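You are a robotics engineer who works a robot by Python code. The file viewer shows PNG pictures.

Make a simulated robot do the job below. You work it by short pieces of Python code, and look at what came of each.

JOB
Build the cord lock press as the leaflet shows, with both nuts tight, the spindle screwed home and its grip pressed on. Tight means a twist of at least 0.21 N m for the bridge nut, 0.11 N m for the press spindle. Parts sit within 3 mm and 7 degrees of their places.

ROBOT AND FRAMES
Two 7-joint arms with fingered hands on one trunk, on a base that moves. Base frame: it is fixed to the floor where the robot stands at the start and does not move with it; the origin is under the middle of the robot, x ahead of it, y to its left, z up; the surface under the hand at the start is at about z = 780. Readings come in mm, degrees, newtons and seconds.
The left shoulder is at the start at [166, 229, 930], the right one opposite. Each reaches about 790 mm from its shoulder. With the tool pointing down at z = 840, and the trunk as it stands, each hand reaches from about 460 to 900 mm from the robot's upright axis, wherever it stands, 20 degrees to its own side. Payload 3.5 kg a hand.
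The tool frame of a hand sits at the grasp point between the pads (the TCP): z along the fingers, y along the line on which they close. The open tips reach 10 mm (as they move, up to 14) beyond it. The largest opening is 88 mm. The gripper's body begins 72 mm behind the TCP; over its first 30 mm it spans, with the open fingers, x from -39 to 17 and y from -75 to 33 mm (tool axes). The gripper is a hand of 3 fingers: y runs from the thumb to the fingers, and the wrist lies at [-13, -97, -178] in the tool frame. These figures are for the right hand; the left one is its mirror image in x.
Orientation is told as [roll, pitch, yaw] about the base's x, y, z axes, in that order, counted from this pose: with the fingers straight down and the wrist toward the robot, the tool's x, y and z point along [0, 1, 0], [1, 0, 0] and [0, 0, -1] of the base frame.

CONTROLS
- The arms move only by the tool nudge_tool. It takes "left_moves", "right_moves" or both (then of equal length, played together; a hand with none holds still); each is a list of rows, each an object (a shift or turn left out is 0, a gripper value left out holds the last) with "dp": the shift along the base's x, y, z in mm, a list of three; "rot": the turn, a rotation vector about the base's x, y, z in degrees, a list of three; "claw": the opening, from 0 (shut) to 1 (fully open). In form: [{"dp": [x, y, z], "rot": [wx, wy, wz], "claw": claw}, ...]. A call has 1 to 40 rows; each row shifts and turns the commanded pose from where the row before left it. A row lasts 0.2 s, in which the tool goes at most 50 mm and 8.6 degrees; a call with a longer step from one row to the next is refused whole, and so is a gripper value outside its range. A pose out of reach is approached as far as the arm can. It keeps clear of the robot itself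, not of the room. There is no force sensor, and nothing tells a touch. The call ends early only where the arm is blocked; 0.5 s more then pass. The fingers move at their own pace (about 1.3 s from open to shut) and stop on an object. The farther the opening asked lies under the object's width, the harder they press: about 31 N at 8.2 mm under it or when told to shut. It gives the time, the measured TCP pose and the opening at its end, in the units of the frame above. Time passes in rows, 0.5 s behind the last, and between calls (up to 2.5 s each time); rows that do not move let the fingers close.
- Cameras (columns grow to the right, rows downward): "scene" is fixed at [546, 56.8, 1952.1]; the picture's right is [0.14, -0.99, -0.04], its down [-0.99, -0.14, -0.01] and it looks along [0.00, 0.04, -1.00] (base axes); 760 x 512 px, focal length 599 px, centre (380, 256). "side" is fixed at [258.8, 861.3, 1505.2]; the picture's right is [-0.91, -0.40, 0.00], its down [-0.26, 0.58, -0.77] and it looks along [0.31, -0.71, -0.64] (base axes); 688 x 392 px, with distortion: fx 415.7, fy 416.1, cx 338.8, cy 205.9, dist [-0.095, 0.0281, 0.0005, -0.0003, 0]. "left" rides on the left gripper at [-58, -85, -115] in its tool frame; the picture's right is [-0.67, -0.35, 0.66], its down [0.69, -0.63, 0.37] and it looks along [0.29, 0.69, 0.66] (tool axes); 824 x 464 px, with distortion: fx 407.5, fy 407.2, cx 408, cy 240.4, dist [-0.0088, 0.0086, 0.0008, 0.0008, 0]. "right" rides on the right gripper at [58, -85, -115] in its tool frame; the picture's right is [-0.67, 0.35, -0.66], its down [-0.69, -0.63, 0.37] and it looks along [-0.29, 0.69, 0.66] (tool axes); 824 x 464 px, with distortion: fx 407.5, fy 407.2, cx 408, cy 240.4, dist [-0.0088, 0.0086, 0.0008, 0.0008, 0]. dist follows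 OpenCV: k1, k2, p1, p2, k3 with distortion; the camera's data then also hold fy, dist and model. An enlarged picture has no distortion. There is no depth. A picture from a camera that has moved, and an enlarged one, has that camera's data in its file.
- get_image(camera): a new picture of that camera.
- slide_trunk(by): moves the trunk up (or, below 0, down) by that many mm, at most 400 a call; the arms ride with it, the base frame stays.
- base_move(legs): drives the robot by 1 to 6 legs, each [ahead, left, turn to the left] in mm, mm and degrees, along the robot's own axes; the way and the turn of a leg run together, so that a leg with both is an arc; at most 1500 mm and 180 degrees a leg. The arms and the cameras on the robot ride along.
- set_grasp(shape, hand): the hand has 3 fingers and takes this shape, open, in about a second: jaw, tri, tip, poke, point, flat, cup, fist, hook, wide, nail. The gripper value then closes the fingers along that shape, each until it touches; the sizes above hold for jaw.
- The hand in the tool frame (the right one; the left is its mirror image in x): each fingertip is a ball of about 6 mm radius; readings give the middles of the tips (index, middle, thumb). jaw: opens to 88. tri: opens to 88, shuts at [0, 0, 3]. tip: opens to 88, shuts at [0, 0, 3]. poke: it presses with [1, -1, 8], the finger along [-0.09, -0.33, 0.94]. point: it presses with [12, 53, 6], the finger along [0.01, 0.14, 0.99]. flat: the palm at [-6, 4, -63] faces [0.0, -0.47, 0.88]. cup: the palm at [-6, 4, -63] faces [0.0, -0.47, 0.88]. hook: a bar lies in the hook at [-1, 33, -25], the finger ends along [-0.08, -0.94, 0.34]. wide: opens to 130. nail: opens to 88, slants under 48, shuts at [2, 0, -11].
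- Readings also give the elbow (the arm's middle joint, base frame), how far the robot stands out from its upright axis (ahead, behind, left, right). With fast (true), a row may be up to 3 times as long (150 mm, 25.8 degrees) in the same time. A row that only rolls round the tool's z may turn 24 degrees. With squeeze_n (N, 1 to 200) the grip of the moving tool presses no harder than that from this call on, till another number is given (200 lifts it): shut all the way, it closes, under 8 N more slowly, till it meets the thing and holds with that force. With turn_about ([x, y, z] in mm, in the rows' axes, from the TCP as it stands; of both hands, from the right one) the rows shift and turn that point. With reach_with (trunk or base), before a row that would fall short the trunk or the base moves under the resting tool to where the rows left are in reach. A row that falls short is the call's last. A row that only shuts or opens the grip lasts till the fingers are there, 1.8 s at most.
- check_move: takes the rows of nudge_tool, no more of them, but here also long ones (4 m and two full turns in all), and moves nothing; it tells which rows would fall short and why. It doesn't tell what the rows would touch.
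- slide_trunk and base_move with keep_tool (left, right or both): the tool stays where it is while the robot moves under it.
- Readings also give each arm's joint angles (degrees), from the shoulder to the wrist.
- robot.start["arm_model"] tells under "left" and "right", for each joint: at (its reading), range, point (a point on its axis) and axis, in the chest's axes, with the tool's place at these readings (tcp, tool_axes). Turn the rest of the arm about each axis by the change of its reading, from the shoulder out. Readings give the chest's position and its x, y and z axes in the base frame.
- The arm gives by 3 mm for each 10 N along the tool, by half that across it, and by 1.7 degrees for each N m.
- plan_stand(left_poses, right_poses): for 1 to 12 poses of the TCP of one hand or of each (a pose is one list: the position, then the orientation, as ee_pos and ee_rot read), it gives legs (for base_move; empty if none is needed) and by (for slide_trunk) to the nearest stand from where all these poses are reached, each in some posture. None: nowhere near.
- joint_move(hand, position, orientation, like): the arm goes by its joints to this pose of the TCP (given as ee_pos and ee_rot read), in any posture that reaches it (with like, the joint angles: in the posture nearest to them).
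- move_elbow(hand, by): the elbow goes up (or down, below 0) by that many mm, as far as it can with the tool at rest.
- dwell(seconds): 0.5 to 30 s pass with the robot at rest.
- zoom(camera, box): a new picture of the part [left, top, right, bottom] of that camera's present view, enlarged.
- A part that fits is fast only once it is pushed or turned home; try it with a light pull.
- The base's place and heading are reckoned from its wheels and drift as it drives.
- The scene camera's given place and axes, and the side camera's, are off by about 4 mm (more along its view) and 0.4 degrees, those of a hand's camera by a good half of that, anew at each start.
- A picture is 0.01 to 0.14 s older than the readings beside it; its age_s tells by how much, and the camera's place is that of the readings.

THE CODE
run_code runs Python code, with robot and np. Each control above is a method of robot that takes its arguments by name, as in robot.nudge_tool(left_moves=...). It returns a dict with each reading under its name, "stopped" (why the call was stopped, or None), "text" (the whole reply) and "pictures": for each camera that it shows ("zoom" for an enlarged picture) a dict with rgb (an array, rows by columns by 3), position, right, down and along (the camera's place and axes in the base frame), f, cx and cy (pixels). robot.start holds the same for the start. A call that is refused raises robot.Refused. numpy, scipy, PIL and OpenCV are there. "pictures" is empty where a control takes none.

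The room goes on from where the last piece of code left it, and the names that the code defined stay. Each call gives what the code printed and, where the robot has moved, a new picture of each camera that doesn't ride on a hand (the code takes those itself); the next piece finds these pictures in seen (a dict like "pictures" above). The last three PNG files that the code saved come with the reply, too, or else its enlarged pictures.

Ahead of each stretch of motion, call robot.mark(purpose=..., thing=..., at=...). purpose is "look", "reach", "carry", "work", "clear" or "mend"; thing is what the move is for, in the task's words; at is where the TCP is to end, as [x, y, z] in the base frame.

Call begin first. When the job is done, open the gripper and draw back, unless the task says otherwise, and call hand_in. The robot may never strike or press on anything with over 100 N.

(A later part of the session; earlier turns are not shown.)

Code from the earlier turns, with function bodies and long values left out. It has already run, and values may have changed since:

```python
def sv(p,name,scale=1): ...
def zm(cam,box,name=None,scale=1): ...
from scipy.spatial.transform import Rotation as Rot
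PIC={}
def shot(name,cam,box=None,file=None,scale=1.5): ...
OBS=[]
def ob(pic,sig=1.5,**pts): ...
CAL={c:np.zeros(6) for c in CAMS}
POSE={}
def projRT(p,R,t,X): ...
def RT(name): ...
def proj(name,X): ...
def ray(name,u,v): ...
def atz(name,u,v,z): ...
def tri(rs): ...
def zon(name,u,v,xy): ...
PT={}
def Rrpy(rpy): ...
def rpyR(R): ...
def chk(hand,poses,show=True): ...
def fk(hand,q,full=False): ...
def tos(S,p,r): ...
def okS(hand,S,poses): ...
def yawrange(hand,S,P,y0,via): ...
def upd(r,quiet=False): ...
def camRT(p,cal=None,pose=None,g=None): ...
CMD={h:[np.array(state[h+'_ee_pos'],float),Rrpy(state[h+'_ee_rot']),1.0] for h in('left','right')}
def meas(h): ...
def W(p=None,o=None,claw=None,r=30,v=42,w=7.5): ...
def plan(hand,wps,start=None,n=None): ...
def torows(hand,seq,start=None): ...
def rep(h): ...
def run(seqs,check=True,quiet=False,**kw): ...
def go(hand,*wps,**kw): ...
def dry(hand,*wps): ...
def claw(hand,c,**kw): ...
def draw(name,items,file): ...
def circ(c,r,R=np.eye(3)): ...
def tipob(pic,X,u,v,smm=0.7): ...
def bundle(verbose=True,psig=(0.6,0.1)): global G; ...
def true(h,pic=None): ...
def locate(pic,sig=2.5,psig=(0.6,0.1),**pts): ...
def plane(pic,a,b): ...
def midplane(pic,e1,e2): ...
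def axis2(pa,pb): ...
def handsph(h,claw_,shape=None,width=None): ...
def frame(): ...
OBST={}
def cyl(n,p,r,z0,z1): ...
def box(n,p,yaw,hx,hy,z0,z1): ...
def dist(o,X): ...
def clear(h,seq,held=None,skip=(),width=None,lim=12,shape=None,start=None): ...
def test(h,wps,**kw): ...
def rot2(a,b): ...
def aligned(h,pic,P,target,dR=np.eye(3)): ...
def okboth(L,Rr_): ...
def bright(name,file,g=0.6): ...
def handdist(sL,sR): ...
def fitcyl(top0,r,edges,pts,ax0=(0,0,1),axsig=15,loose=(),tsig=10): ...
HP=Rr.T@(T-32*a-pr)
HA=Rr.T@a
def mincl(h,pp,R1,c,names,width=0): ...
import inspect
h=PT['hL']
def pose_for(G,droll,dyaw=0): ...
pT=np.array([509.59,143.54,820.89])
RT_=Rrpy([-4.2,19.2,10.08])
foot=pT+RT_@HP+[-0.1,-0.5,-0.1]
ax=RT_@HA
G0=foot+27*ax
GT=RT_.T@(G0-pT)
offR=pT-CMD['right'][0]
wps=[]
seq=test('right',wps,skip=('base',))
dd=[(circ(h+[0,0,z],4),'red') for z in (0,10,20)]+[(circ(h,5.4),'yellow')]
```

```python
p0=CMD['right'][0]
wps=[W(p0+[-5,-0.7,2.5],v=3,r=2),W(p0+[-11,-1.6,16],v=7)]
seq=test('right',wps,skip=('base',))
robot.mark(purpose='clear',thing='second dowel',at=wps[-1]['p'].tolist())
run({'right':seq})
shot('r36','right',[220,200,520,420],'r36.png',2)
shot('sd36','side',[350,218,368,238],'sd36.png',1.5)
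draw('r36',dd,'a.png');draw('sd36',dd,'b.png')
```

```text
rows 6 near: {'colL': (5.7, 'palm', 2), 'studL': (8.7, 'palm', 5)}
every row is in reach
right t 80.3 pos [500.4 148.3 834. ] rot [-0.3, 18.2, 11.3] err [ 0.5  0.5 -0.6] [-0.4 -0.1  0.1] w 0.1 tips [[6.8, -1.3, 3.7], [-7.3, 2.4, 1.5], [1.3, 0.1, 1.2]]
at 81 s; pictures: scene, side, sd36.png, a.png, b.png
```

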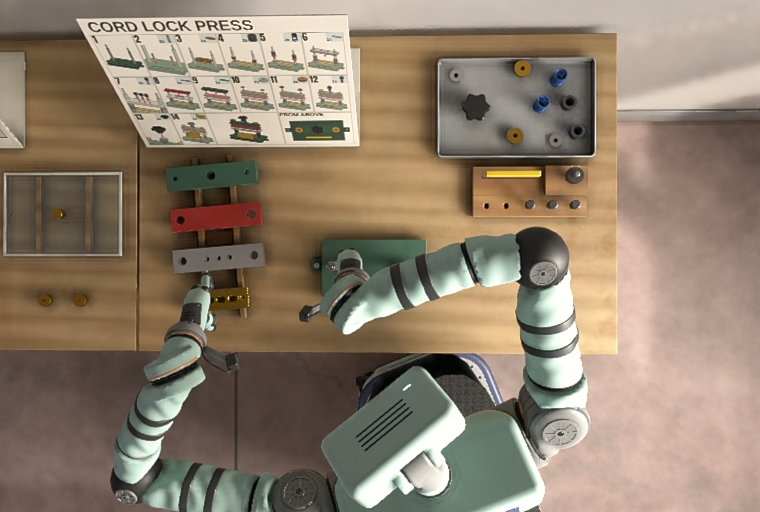

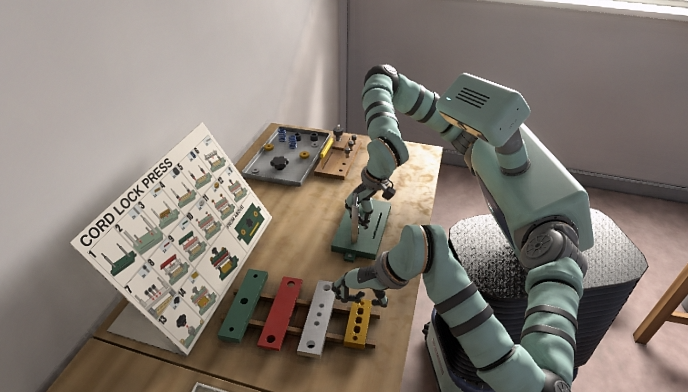

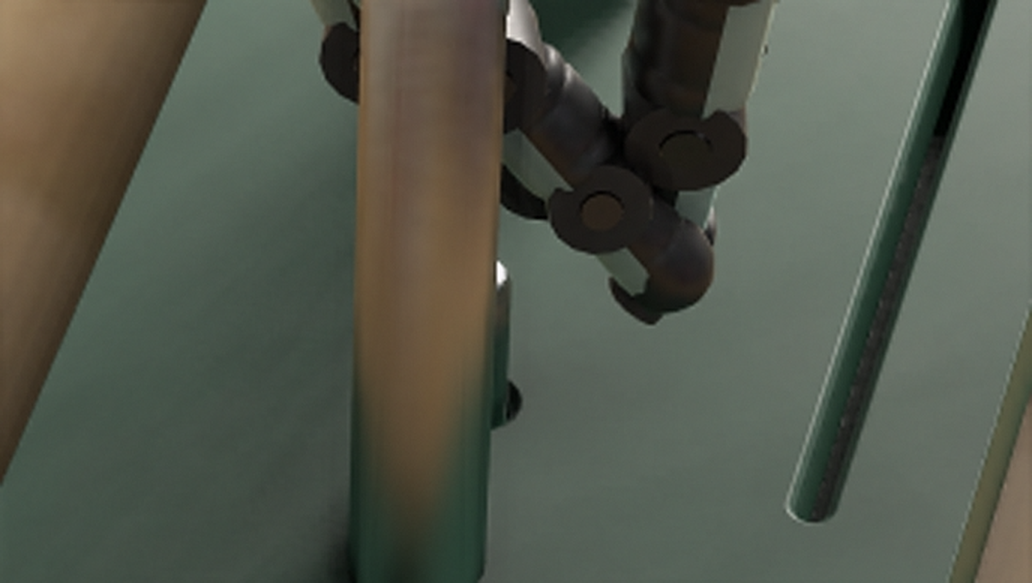

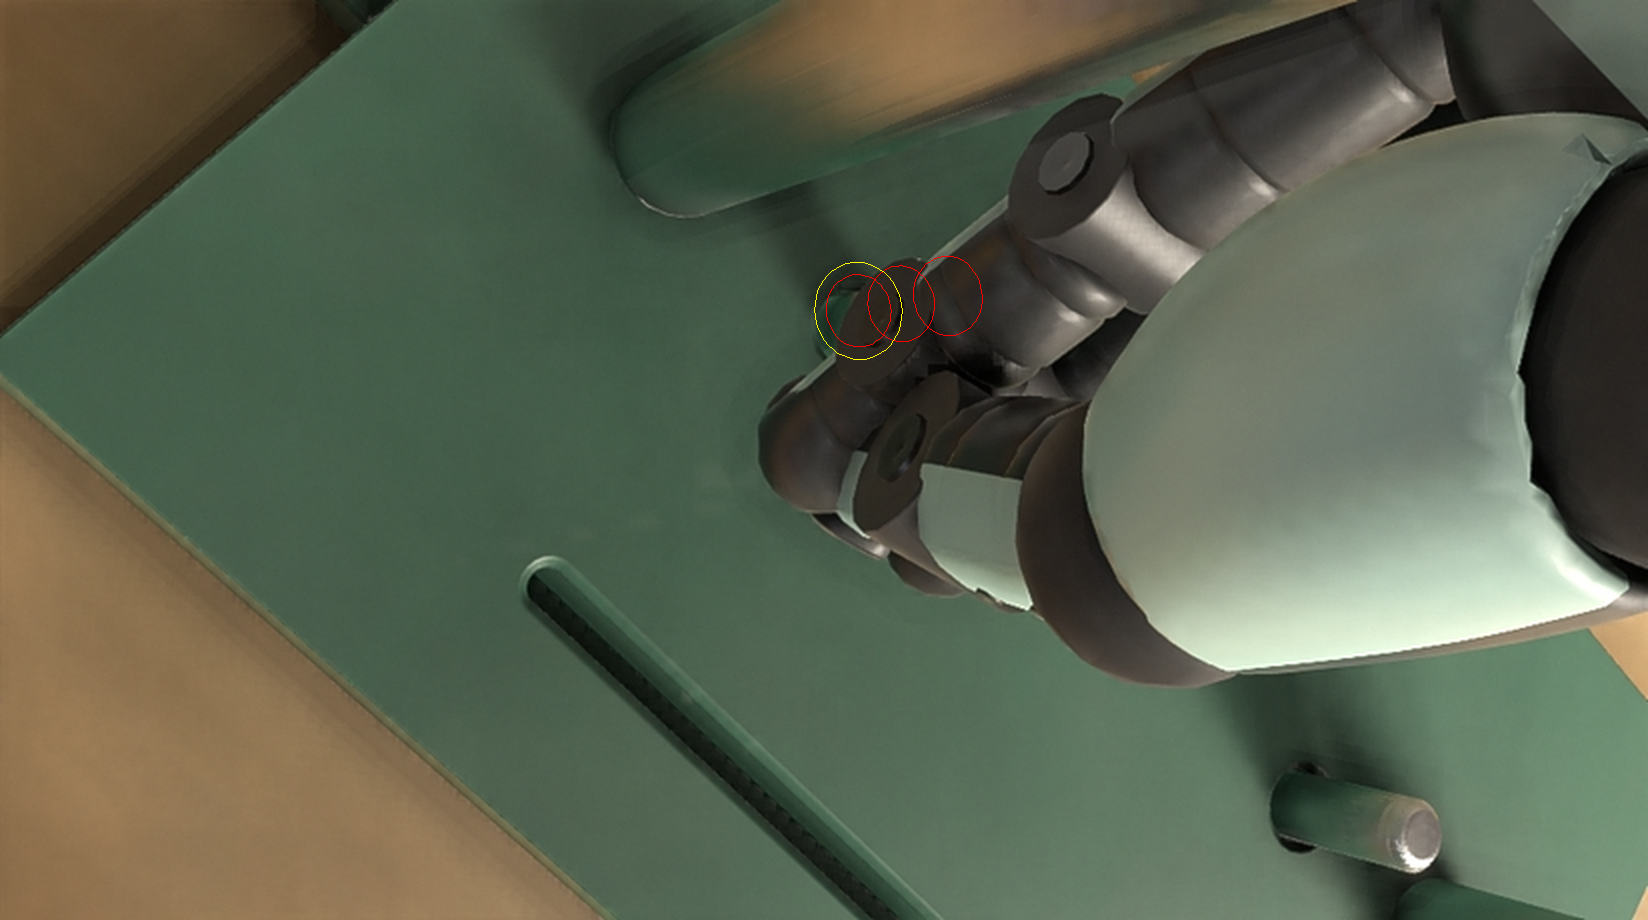

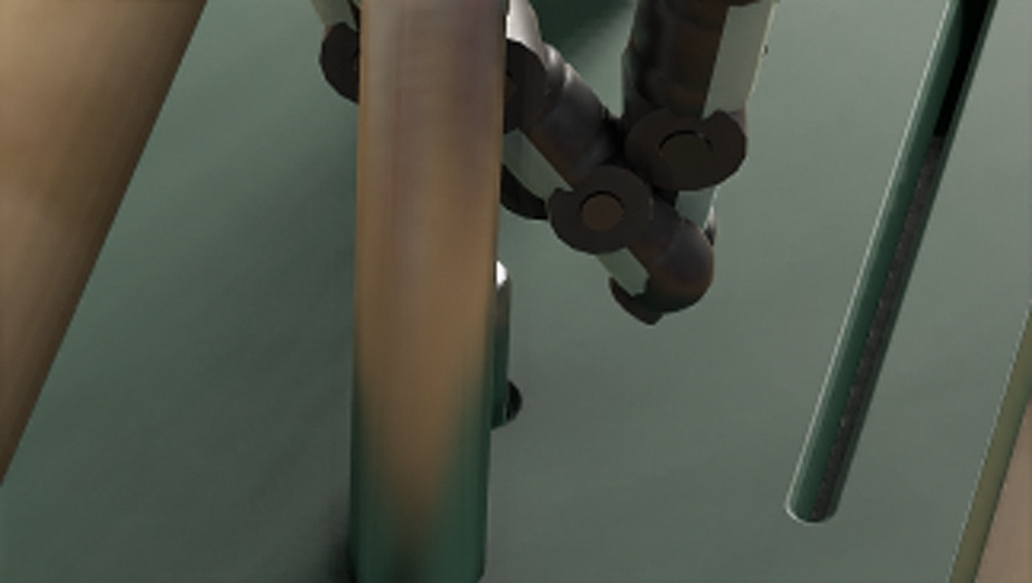

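```python
print(proj('sd36',h),proj('sd36',h+[0,0,20]),PIC['sd36']['f'],PIC['sd36']['cx'],PIC['sd36']['rgb'].shape)
shot('sd36b','side',[335,192,385,245],'sd36b.png',2)
dd2=dd+[(circ(PT['dR']-[0,0,1],4),'red')]
draw('sd36b',dd2,'b.png')
print(proj('sd36b',h),proj('sd36b',h+[0,0,20]))
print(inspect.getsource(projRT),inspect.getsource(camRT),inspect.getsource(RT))
```

```text
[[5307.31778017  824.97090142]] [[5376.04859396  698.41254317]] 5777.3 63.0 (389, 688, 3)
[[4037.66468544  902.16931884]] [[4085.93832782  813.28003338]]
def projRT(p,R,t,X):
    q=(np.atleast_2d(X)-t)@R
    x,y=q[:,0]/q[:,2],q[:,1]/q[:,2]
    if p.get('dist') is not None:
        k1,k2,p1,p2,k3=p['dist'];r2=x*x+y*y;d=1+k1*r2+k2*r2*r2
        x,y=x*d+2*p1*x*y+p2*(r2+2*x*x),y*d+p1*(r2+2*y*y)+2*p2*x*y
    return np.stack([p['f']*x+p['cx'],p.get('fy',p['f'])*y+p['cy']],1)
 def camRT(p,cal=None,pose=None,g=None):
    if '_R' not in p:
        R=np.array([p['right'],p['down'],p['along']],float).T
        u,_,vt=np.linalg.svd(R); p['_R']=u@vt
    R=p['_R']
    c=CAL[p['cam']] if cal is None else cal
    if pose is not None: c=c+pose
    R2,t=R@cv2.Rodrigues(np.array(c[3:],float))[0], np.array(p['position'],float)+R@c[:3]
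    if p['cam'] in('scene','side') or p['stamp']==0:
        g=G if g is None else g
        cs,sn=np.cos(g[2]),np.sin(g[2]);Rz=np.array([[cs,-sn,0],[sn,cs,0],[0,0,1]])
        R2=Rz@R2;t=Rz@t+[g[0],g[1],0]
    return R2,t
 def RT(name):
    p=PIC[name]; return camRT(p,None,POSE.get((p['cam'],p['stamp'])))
at 83 s; pictures: sd36b.png, b.png
```

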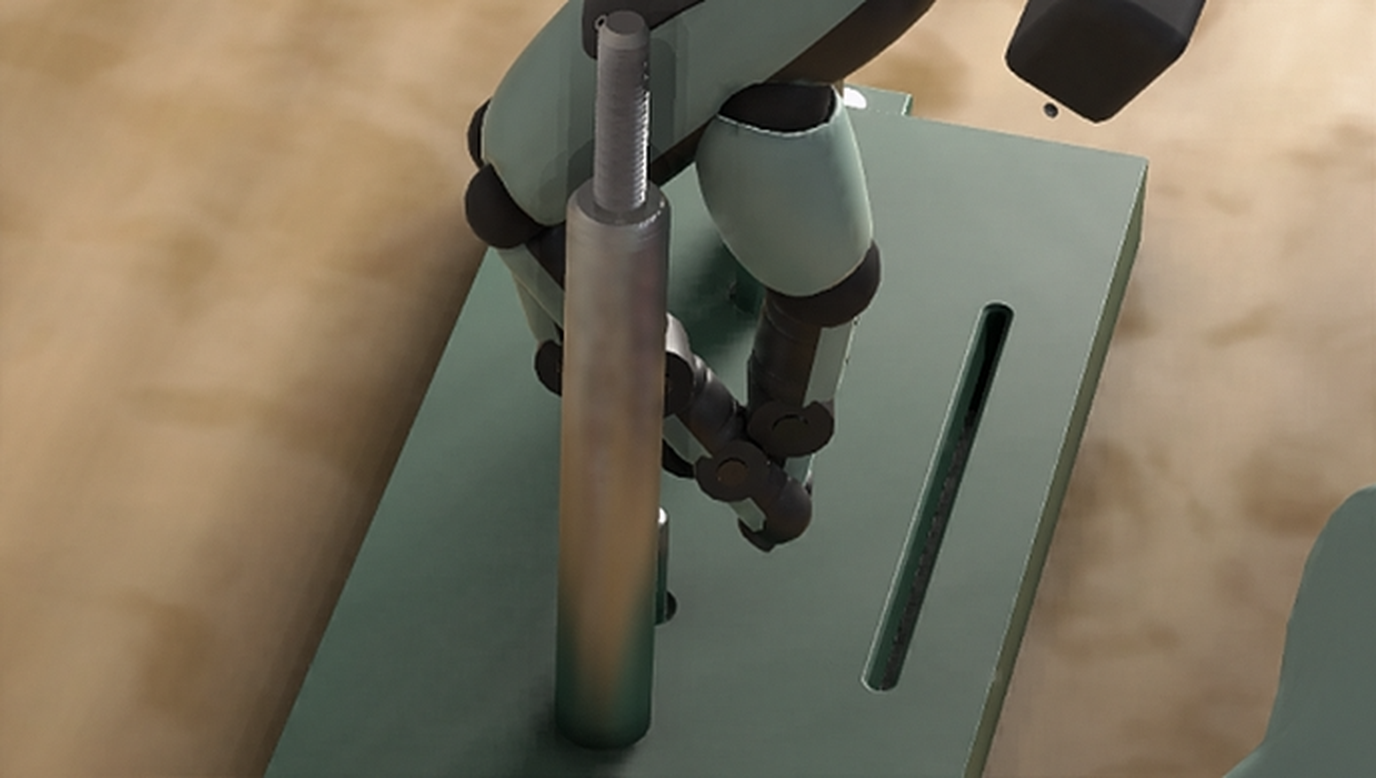

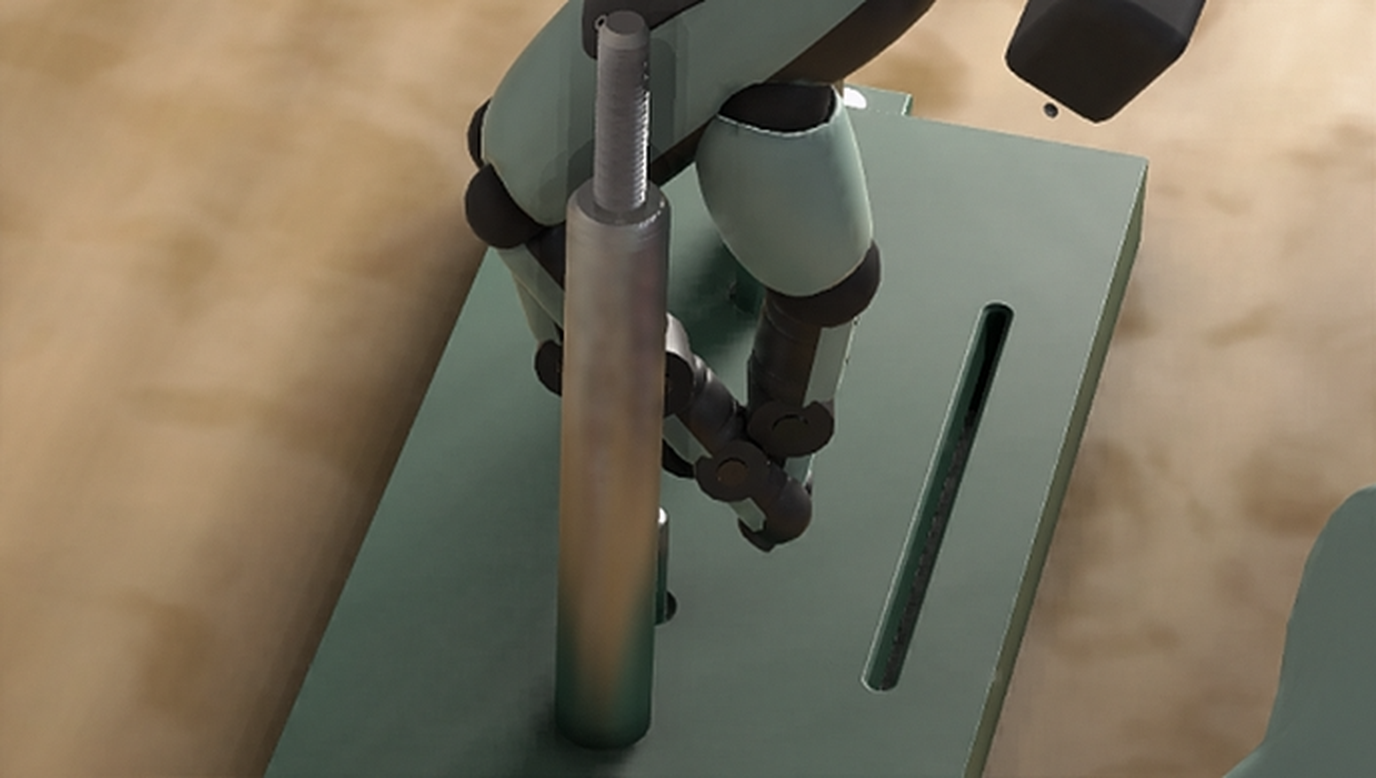

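```python
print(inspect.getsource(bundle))
import types
used=set()
for n,f in list(globals().items()):
    if isinstance(f,types.FunctionType):
        def names(c):
            s=set(c.co_names)
            for k in c.co_consts:
                if isinstance(k,types.CodeType): s|=names(k)
            return s
        used|={x for x in names(f.__code__) if x in globals() and not isinstance(globals()[x],(types.FunctionType,types.ModuleType))}
print(sorted(used))
```

```text
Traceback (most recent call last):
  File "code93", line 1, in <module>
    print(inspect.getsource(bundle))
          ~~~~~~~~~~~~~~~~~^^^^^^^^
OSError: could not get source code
at 83 s; pictures: none, as the robot has not moved
```

```python
import types,dis
used=set()
def names(c):
    s=set(i.argval for i in dis.get_instructions(c) if i.opname in('LOAD_GLOBAL','STORE_GLOBAL'))
    for k in c.co_consts:
        if isinstance(k,types.CodeType): s|=names(k)
    return s
for n_,f_ in list(globals().items()):
    if isinstance(f_,types.FunctionType):
        used|={x for x in names(f_.__code__) if x in globals() and not isinstance(globals()[x],(types.FunctionType,types.ModuleType))}
print(sorted(used))
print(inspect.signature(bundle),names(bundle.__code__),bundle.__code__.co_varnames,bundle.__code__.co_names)
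print([ (i.opname,i.argval) for i in dis.get_instructions(bundle.__code__) if i.argval=='G'])
print(CAL)
```

```text
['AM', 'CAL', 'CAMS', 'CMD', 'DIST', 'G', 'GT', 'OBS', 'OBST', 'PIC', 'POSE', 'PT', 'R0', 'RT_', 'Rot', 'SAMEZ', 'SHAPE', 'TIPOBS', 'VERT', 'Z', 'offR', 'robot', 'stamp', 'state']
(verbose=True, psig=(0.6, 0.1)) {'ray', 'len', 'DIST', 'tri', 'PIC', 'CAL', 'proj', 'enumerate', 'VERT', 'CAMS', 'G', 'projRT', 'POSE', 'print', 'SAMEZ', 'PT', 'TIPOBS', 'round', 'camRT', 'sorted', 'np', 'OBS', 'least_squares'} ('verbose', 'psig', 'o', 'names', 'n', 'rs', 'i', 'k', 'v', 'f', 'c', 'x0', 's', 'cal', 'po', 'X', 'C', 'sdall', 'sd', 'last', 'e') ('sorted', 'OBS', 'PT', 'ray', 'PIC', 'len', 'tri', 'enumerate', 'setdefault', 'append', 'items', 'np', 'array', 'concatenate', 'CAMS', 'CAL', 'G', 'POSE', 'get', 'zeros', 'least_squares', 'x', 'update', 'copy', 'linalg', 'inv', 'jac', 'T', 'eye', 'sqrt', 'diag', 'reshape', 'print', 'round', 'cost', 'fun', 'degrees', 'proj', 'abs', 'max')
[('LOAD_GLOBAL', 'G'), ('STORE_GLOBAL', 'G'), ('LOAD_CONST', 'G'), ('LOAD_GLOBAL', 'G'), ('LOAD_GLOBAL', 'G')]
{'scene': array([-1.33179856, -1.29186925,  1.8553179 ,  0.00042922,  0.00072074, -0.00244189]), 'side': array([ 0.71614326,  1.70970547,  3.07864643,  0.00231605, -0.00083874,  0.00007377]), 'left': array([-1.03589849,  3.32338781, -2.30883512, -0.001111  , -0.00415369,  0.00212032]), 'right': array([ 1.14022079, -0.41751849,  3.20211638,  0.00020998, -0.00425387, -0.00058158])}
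at 83 s; pictures: none, as the robot has not moved
```

```python
import copy
bak=(copy.deepcopy(PT),copy.deepcopy(CAL),copy.deepcopy(POSE))
G=np.zeros(3)
OBS[:]=[o for o in OBS if o[0] not in('r34','r34a')]
ob('l31',2.5,BR=(1135,557),SR=(1038,290),RR=(925,191),GR=(828,106),GM=(722,237))
bundle([],(0.9,0.1))
print(G,{k:(PT[k]-bak[0][k]).round(1).tolist() for k in PT if np.abs(PT[k]-bak[0][k]).max()>0.3})
hL=PT['hL']
dd=[(circ(hL+[0,0,z],4),'red') for z in (0,19)]+[(circ(hL,5.4),'yellow')]
draw('sd36b',dd,'b.png');draw('sd36',dd,'a.png')
```

```text
cost 43.7 n 285 G [-1.2 -2.2] 0.07
scene [-1.15 -1.03  1.63] [ 0.038  0.045 -0.124] [1.8 1.9 1.1]
side [0.52 1.51 2.78] [ 0.129 -0.035  0.012] [1.7 1.5 1.6]
left [-0.85  2.98 -2.5 ] [-0.05  -0.262  0.147] [0.6 0.7 0.9]
right [ 0.85 -0.5   3.01] [-0.026 -0.187 -0.064] [0.5 0.5 0.7]
 pose ('right', 34) [0.06 0.25 0.1 ] [-0.   -0.   -0.04]
 pose ('right', 35) [-1.3   0.04 -0.61] [-0.01 -0.02 -0.02]
[-1.20101863 -2.16954187  0.00127137] {'BL': [0.4, 0.3, -0.2], 'BR': [0.3, 0.3, -0.2], 'GL': [0.7, 0.2, -0.2], 'GM': [0.6, 0.1, -0.2], 'GR': [0.5, 0.1, -0.2], 'RL': [0.6, 0.2, -0.1], 'RR': [0.5, 0.2, -0.1], 'SL': [0.5, 0.3, -0.1], 'SR': [0.4, 0.3, -0.1], 'bFL': [0.4, 0.1, -0.0], 'bNL': [0.4, 0.2, -0.0], 'c1': [-0.1, -0.3, -0.0], 'c2': [-0.1, -0.4, -0.0], 'gL': [0.3, 0.2, -0.3], 'n2': [0.1, -0.4, -0.1], 'sp1': [-0.0, -0.3, -0.0], 'sp2': [-0.0, -0.4, -0.0], 'w2': [0.2, -0.3, -0.1]}
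at 83 s; pictures: b.png, a.png
```

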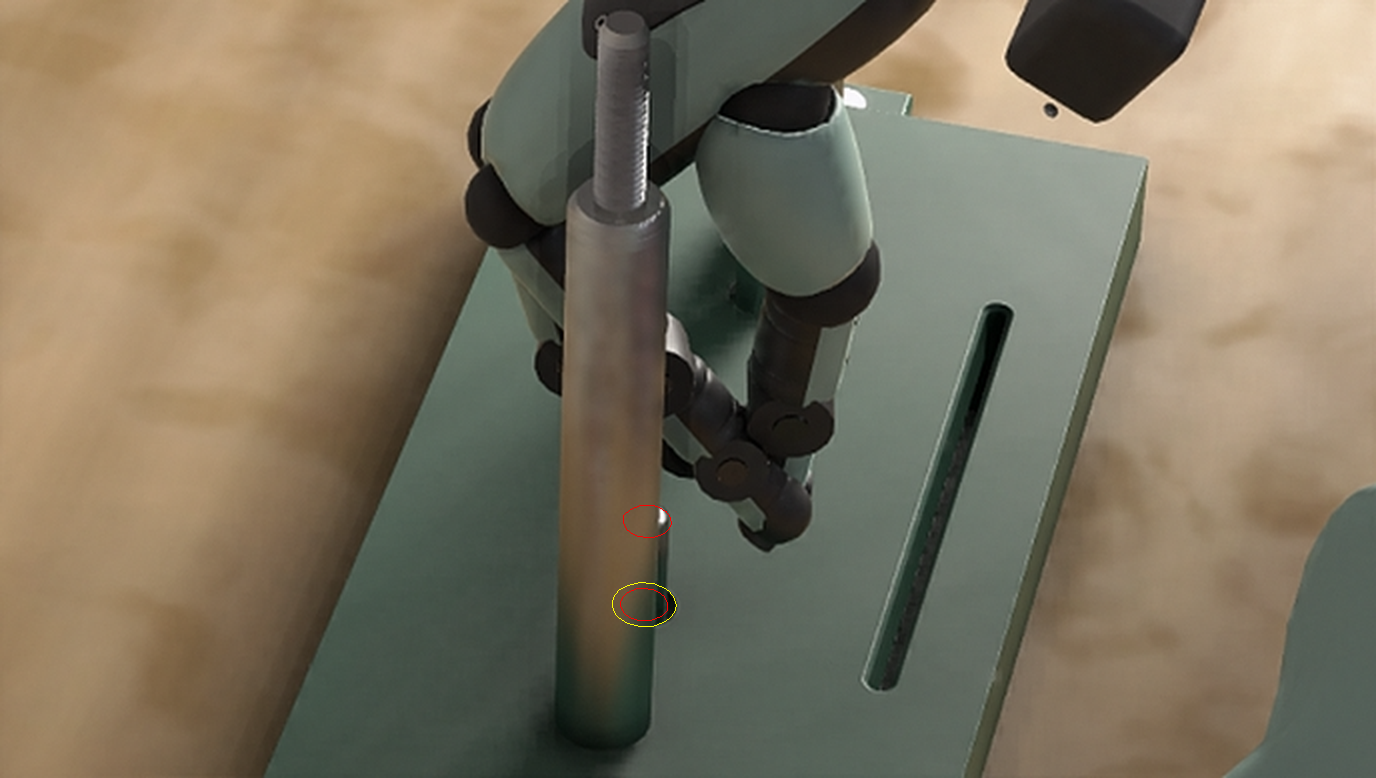

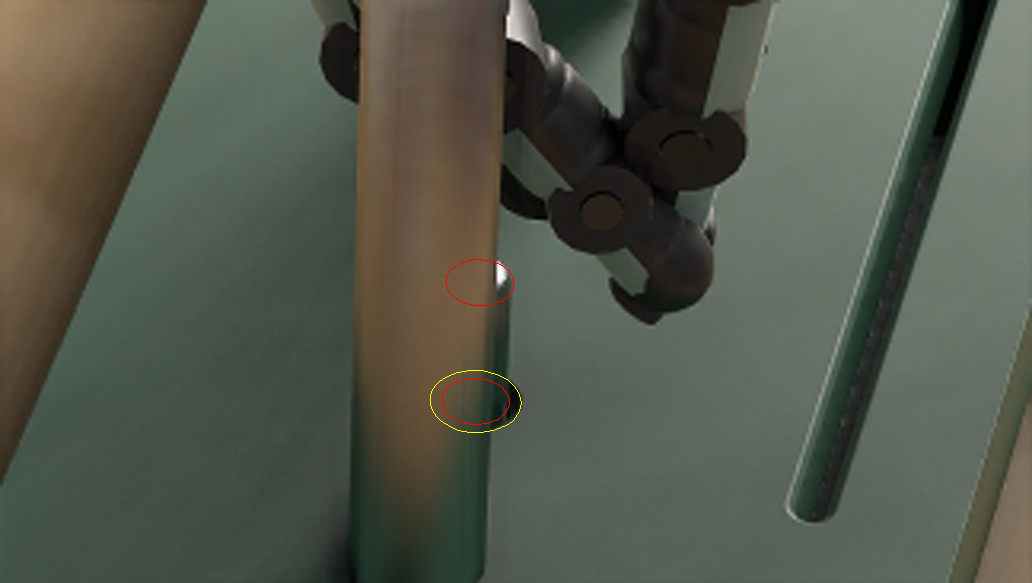

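```python
PT['dL']=PT['hL']+[0,0,20]
cyl('dL',PT['hL'],4,799,819.1)
shot('sc37t','scene',[430,50,605,165],'sc37t.png',2)
shot('sc37r','scene',[150,150,290,330],'sc37r.png',2)
shot('l37','left',None,'l37.png',2)
print(OBST)
```

```text
{'colL': ('c', array([517.09019329, 180.78791536]), 8, 780, 910), 'studL': ('c', array([517.09019329, 180.78791536]), 4, 900, 943), 'colR': ('c', array([536.43675087,  42.15548475]), 8, 780, 910), 'studR': ('c', array([536.43675087,  42.15548475]), 4, 900, 943), 'base': ('b', array([521.81145981, 110.78063239]), np.float64(0.1386574082288678), 55, 100, 779, 798.6), 'table': ('b', array([650, 200]), np.float64(0.1386574082288678), 300, 600, 700, 779), 'guard': ('b', array([ 731.7, -120.2]), np.float64(0.1386574082288678), 5.5, 50, 795, 847.5), 'holder': ('b', array([ 709, -164]), np.float64(0.1386574082288678), 47.5, 107.5, 779, 794.6), 'spindle': ('c', array([ 743.81544626, -232.56758635]), 15.5, 795, 845), 'spindlepin': ('c', array([ 743.81544626, -232.56758635]), 5, 795, 857), 'p1': ('c', array([ 681.80419021, -163.11918492]), 8, 795, 823), 'p2': ('c', array([ 687.69714763, -204.91307105]), 8, 795, 823), 'p3': ('c', array([ 693.41306897, -246.69816971]), 8, 795, 823), 'c1': ('c', array([ 834.15783989, -235.80837802]), 13.3, 780, np.float64(802.7501992265856)), 'c2': ('c', array([ 886.56701757, -212.95643118]), 13.3, 780, np.float64(802.7483010843595)), 'sp1': ('c', array([ 875.26475805, -160.58866279]), 11.7, 780, np.float64(822.3762415814289)), 'sp2': ('c', array([ 929.74844606, -186.38677497]), 11.7, 780, np.float64(822.0319030587102)), 'n1': ('c', array([ 810.99324035, -121.23273244]), 16, 780, np.float64(797.7448225263317)), 'n2': ('c', array([ 940.11911756, -116.92782787]), 16, 780, np.float64(797.7453914560544)), 'w1': ('c', array([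 814.10126508, -200.12947166]), 12, 780, np.float64(787.8249508393815)), 'w2': ('c', array([913.52219865,   6.35215164]), 12, 780, np.float64(787.829195530712)), 'grip': ('c', array([852.77530989, -38.45011302]), 28, 780, np.float64(811.3370985570702)), 'dR': ('c', array([532.18586783,  69.71912663]), 4, 798, 819.3), 'nest': ('b', array([419.72913063, 393.70136113]), np.float64(0.2302895290734304), 15, 55, 780, np.float64(807.7845128872403)), 'silver': ('b', array([497.80839689, 411.63080253]), np.float64(0.2243141639977965), 22, 88, 780, np.float64(805.3375970505766)), 'red': ('b', array([575.90975887, 429.60381327]), np.float64(0.225723561195815), 22, 88, 780, np.float64(799.1375336316225)), 'green': ('b', array([653.99344122, 447.60699806]), np.float64(0.22524655165169538), 22, 88, 780, np.float64(807.3995723654225)), 'dL': ('c', array([520.48907841, 153.00524708]), 4, 799, 819.1)}
at 87 s; pictures: sc37t.png, sc37r.png, l37.png
```

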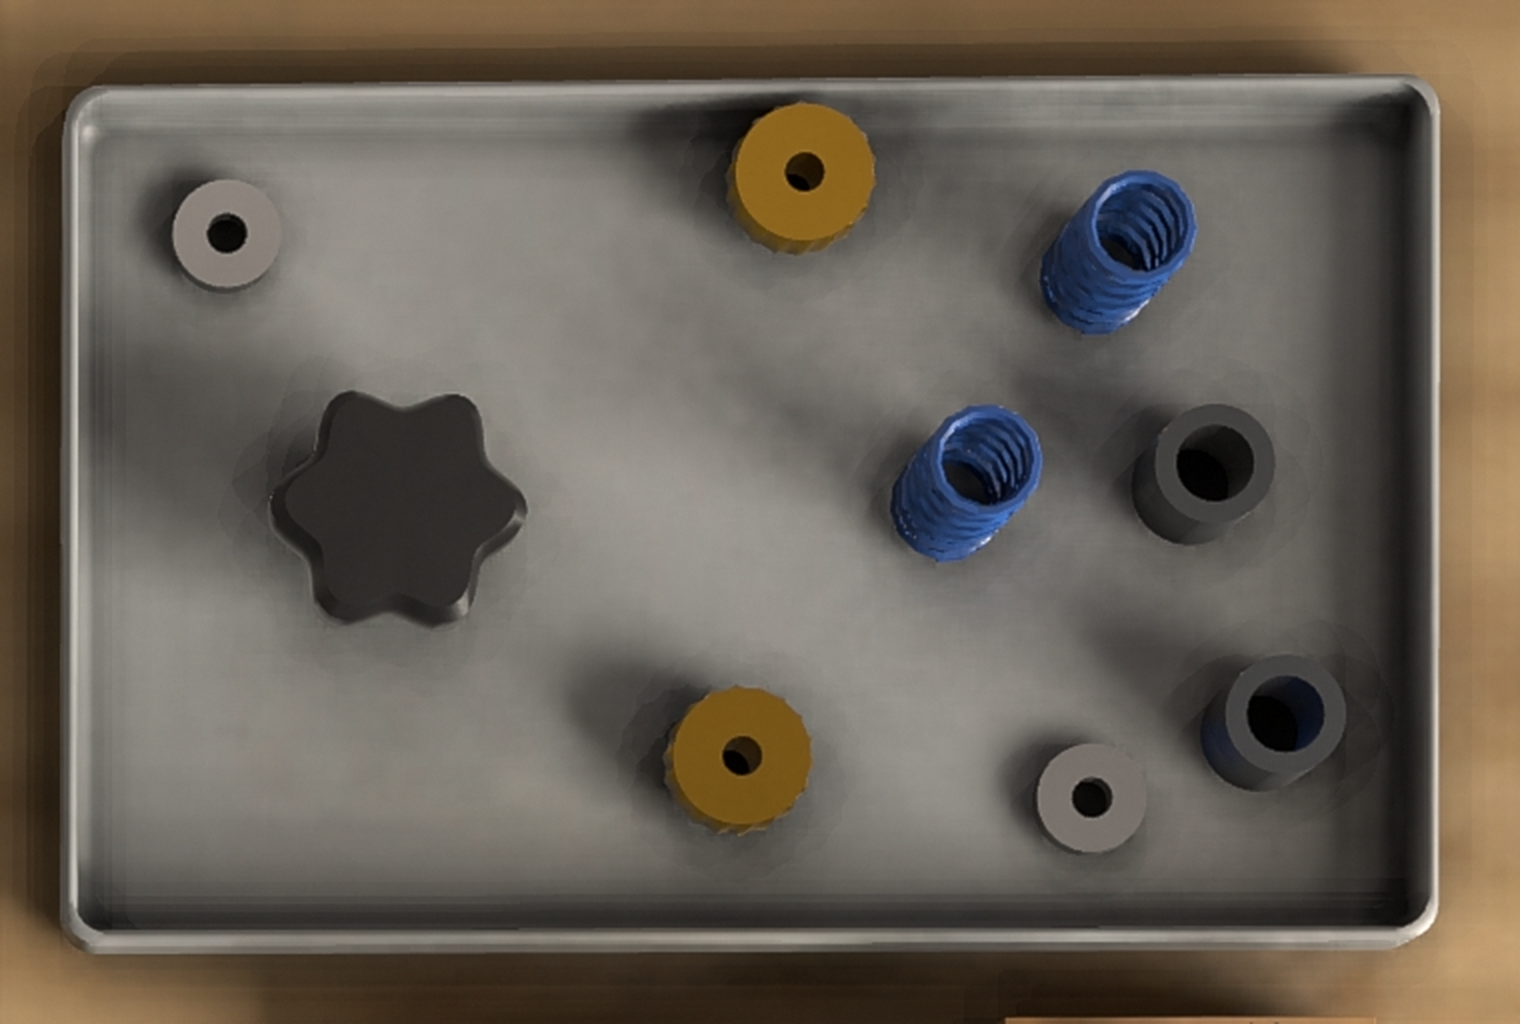

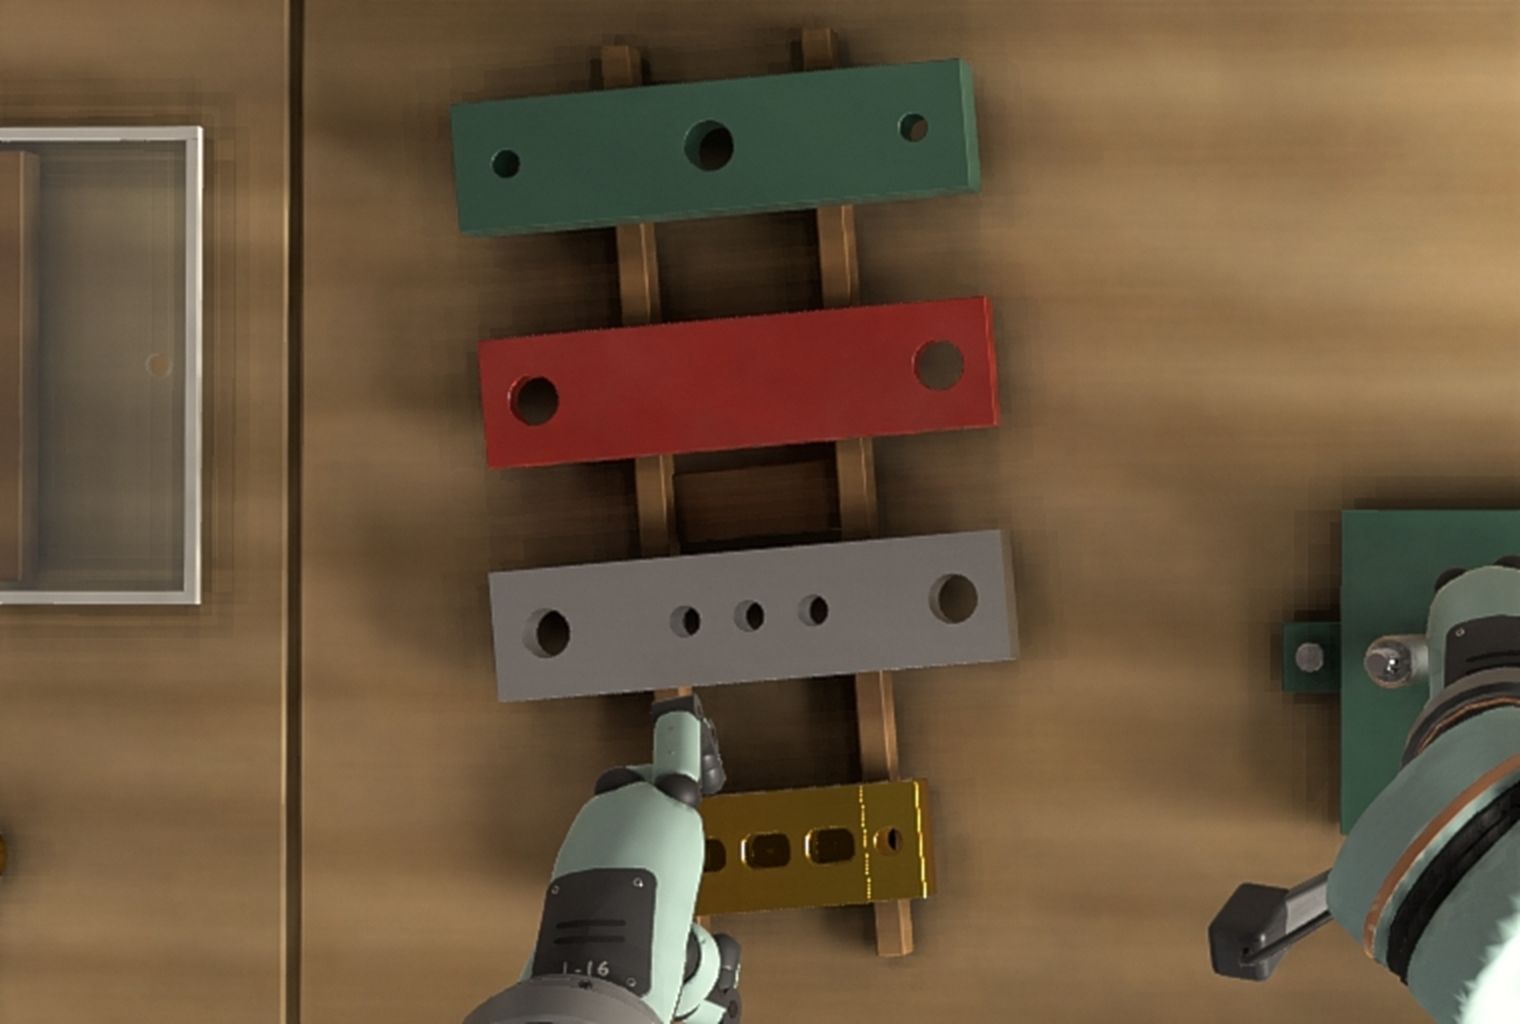

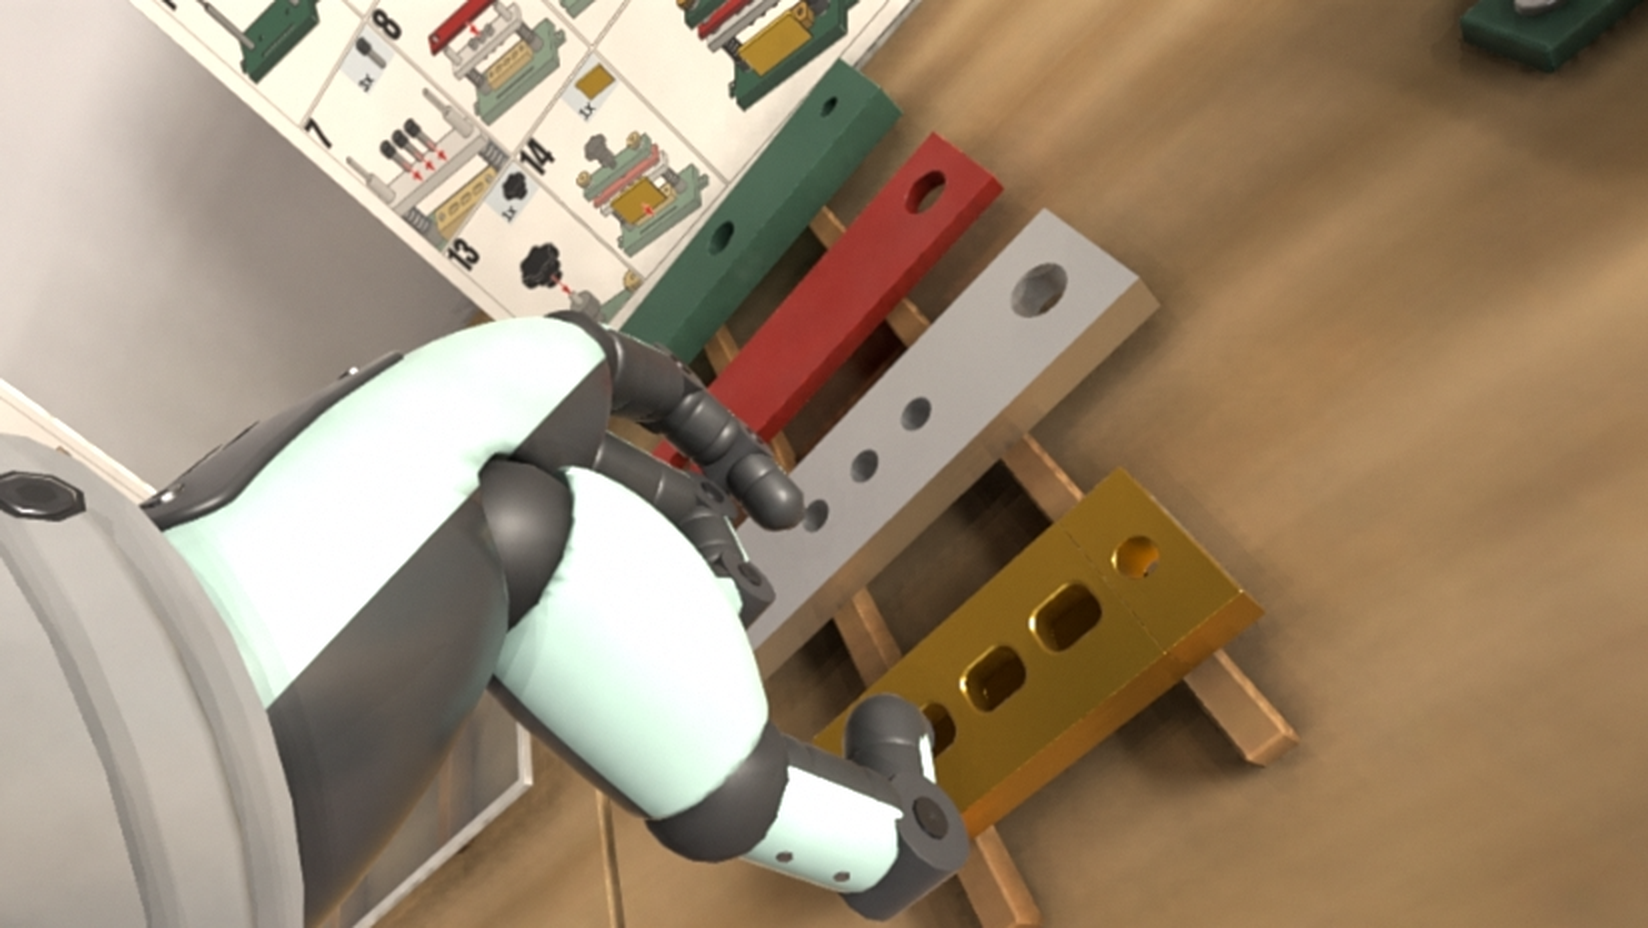

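```python
zN=PT['BR'][2]
a=atz('l37',1120,467,zN);b=atz('l37',1243,590,zN);print(a,b,np.linalg.norm(a-b),zon('l37',1265,610,b))
NC=(PT['BL']+PT['BR'])/2;e=PT['BL']-PT['BR'];e/=np.linalg.norm(e);NY=np.degrees(np.arctan2(-e[0],e[1]));print(NC,NY,(a-NC)@e,(b-NC)@e)
for nm,(u1,u2,u3) in dict(S=((1045,208),(1140,275),(1159,303)),R=((933,132),(997,175),(1003,188)),G=((843,57),(893,95),(903,113))).items():
    z=PT[nm+'R'][2];a=atz('l37',*u1,z);b=atz('l37',*u2,z);c=(PT[nm+'L']+PT[nm+'R'])/2;e=PT[nm+'L']-PT[nm+'R'];e/=np.linalg.norm(e)
    print(nm,z,np.linalg.norm(a-b),zon('l37',*u3,b),(a-c)@e,(b-c)@e)
for z in (795,805):
    print([atz('sc37t',u,v,z).round(0).tolist() for u,v in [(70,90),(1432,78),(1432,935),(68,942)]])
shot('sd37t','side',[235,115,365,190],'sd37t.png',2)
```

```text
[449.67508236 348.39065959 807.62701158] [411.76636511 339.26897135 807.62701158] 38.990717353017324 (np.float64(793.0569082183019), np.float64(0.16627538377069534))
[420.09558104 394.03219824 807.62664356] 13.103128077928066 -51.159002423618155 -51.449118576020915
S 805.2602451288185 43.25301278622174 (np.float64(791.9626546257027), np.float64(0.4437198790402926)) -86.17637748069943 -86.79504573190786
R 799.0531590387777 44.595035265641116 (np.float64(793.4834132106), np.float64(1.17074616430865)) -85.53667251557337 -86.7042280406579
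G 807.225620884655 51.96195047034912 (np.float64(798.8926235350621), np.float64(1.6292169903729363)) -86.72646255182094 -86.32156008327638
[[938.0, 45.0, 795.0], [979.0, -250.0, 795.0], [792.0, -276.0, 795.0], [751.0, 19.0, 795.0]]
[[935.0, 45.0, 805.0], [975.0, -247.0, 805.0], [790.0, -273.0, 805.0], [749.0, 20.0, 805.0]]
at 89 s; pictures: sd37t.png
```

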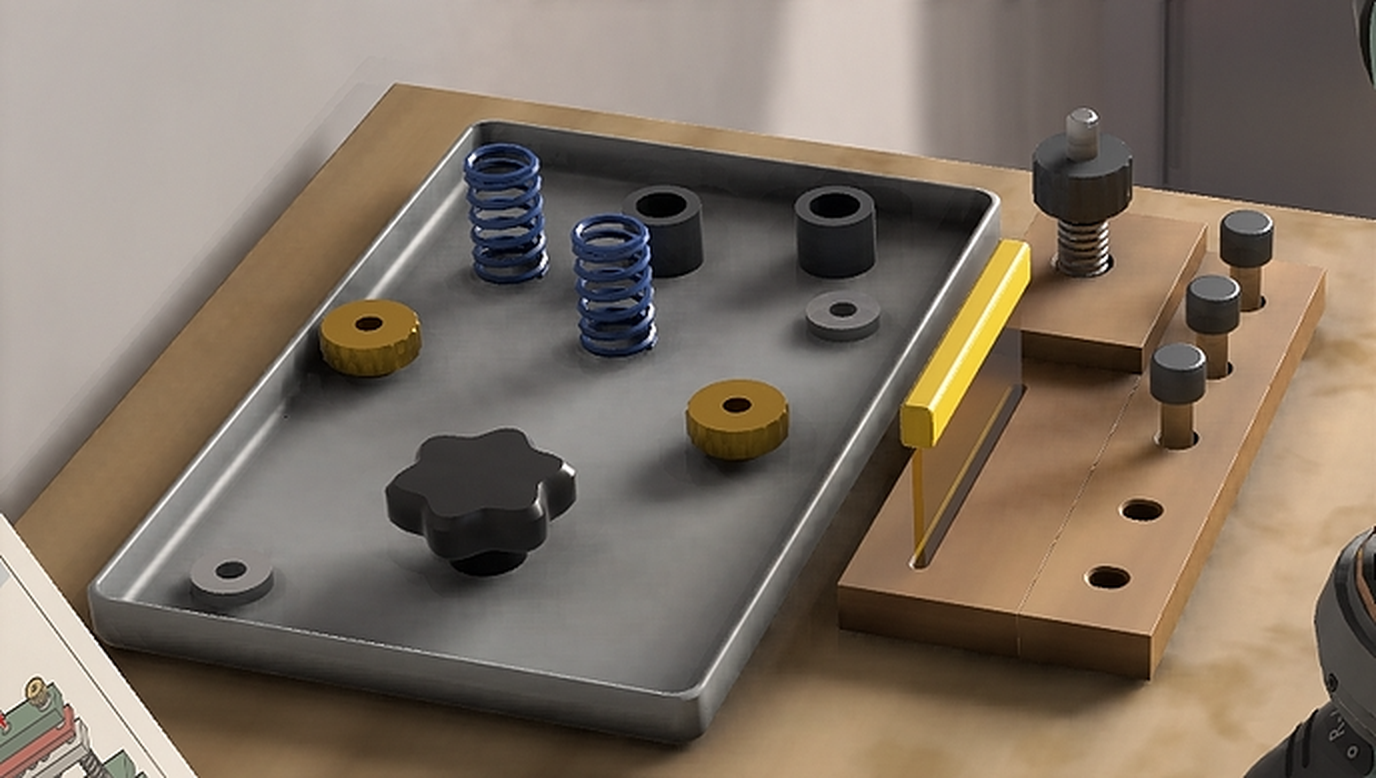

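```python
print(tri([ray('sd37t',92,592),ray('sc37t',72,92)]),tri([ray('sd37t',703,692),ray('sc37t',72,940)]))
yawT=7.9
def wall(n,a,b,z1=796):
    a=np.array(a,float);b=np.array(b,float);d=b-a;box(n,(a+b)/2,np.degrees(np.arctan2(d[1],d[0])),np.linalg.norm(d)/2,2,779,z1)
TC=[[938,45],[979,-250],[792,-276],[751,19]]
for i in range(4): wall('tw%d'%i,TC[i],TC[(i+1)%4])
box('nest',NC,NY,20,52,780,807.7)
locate('l37',2.5,(1.2,0.15),BR=(1135,557),SR=(1038,290),RR=(925,191),GR=(828,106),GM=(722,237))
pl,Rl=true('left','l37');print(pl-CMD['left'][0],rpyR(Rl),rpyR(CMD['left'][1]))
def gp(P,rpy,tz=3):
    R=Rrpy(rpy);return np.array(P)-R@[0,0,tz],R
tr=['c1','c2','sp1','sp2','n1','n2','w1','w2','grip','spindle','spindlepin','guard','tw0','tw1','tw2','tw3']
for nm,dz,gone in [('c1',-7.5,[]),('c2',-7.5,['c1']),('sp1',-14,['c1','c2']),('sp2',-14,['c1','c2','sp1'])]:
    for yaw in (-30,-15,0,15,30):
        pp,RR=gp(PT[nm]+[0,0,dz],[26,0,yaw])
        m=mincl('right',pp,RR,0.48,[k for k in tr if k!=nm and k not in gone])
        print(nm,yaw,round(m[0],1),m[1:],okS('right',(0,0,0),[([595,90,945],[10,0,10]),(pp+[0,0,60],[26,0,yaw]),(pp,[26,0,yaw])]))
```

```text
[935.81927455  44.51731943 797.81498322] [749.52366203  18.26990478 799.33362194]
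locate [ 0.72 -1.34  0.17] res [ 0.1 -0.5  0.5 -0.1 -0.   0.3  0.1 -0.1 -0.5  0. ]
[ 1.79369622 -3.53868153  0.2829169 ] [ 0.25134945 -0.13106404 13.07286901] [ 0.          0.         13.19461808]
c1 -30 -4.1 ('tw1', 'middle') ok
c1 -15 -0.3 ('tw1', 'middle') ok
c1 0 6.1 ('tw1', 'middle') ok
c1 15 6.1 ('c2', 'index') ok
c1 30 2.4 ('c2', 'middle') ok
c2 -30 6.7 ('tw1', 'middle') ok
c2 -15 10.8 ('tw1', 'middle') ok
c2 0 9.7 ('sp2', 'index') ok
c2 15 2.8 ('sp2', 'index') ok
c2 30 -2.2 ('sp2', 'index') ok
sp1 -30 8.2 ('sp2', 'index') ok
sp1 -15 4.0 ('sp2', 'middle') ok
sp1 0 -2.4 ('sp2', 'middle') ok
sp1 15 -1.8 ('sp2', 'middle') ok
sp1 30 6.8 ('sp2', 'middle') ok
sp2 -30 14.0 ('tw0', 'index') ok
sp2 -15 12.1 ('tw0', 'middle') ok
sp2 0 8.7 ('tw0', 'middle') ok
sp2 15 7.1 ('tw0', 'middle') ok
sp2 30 6.8 ('tw0', 'middle') ok
at 93 s; pictures: scene, side
```

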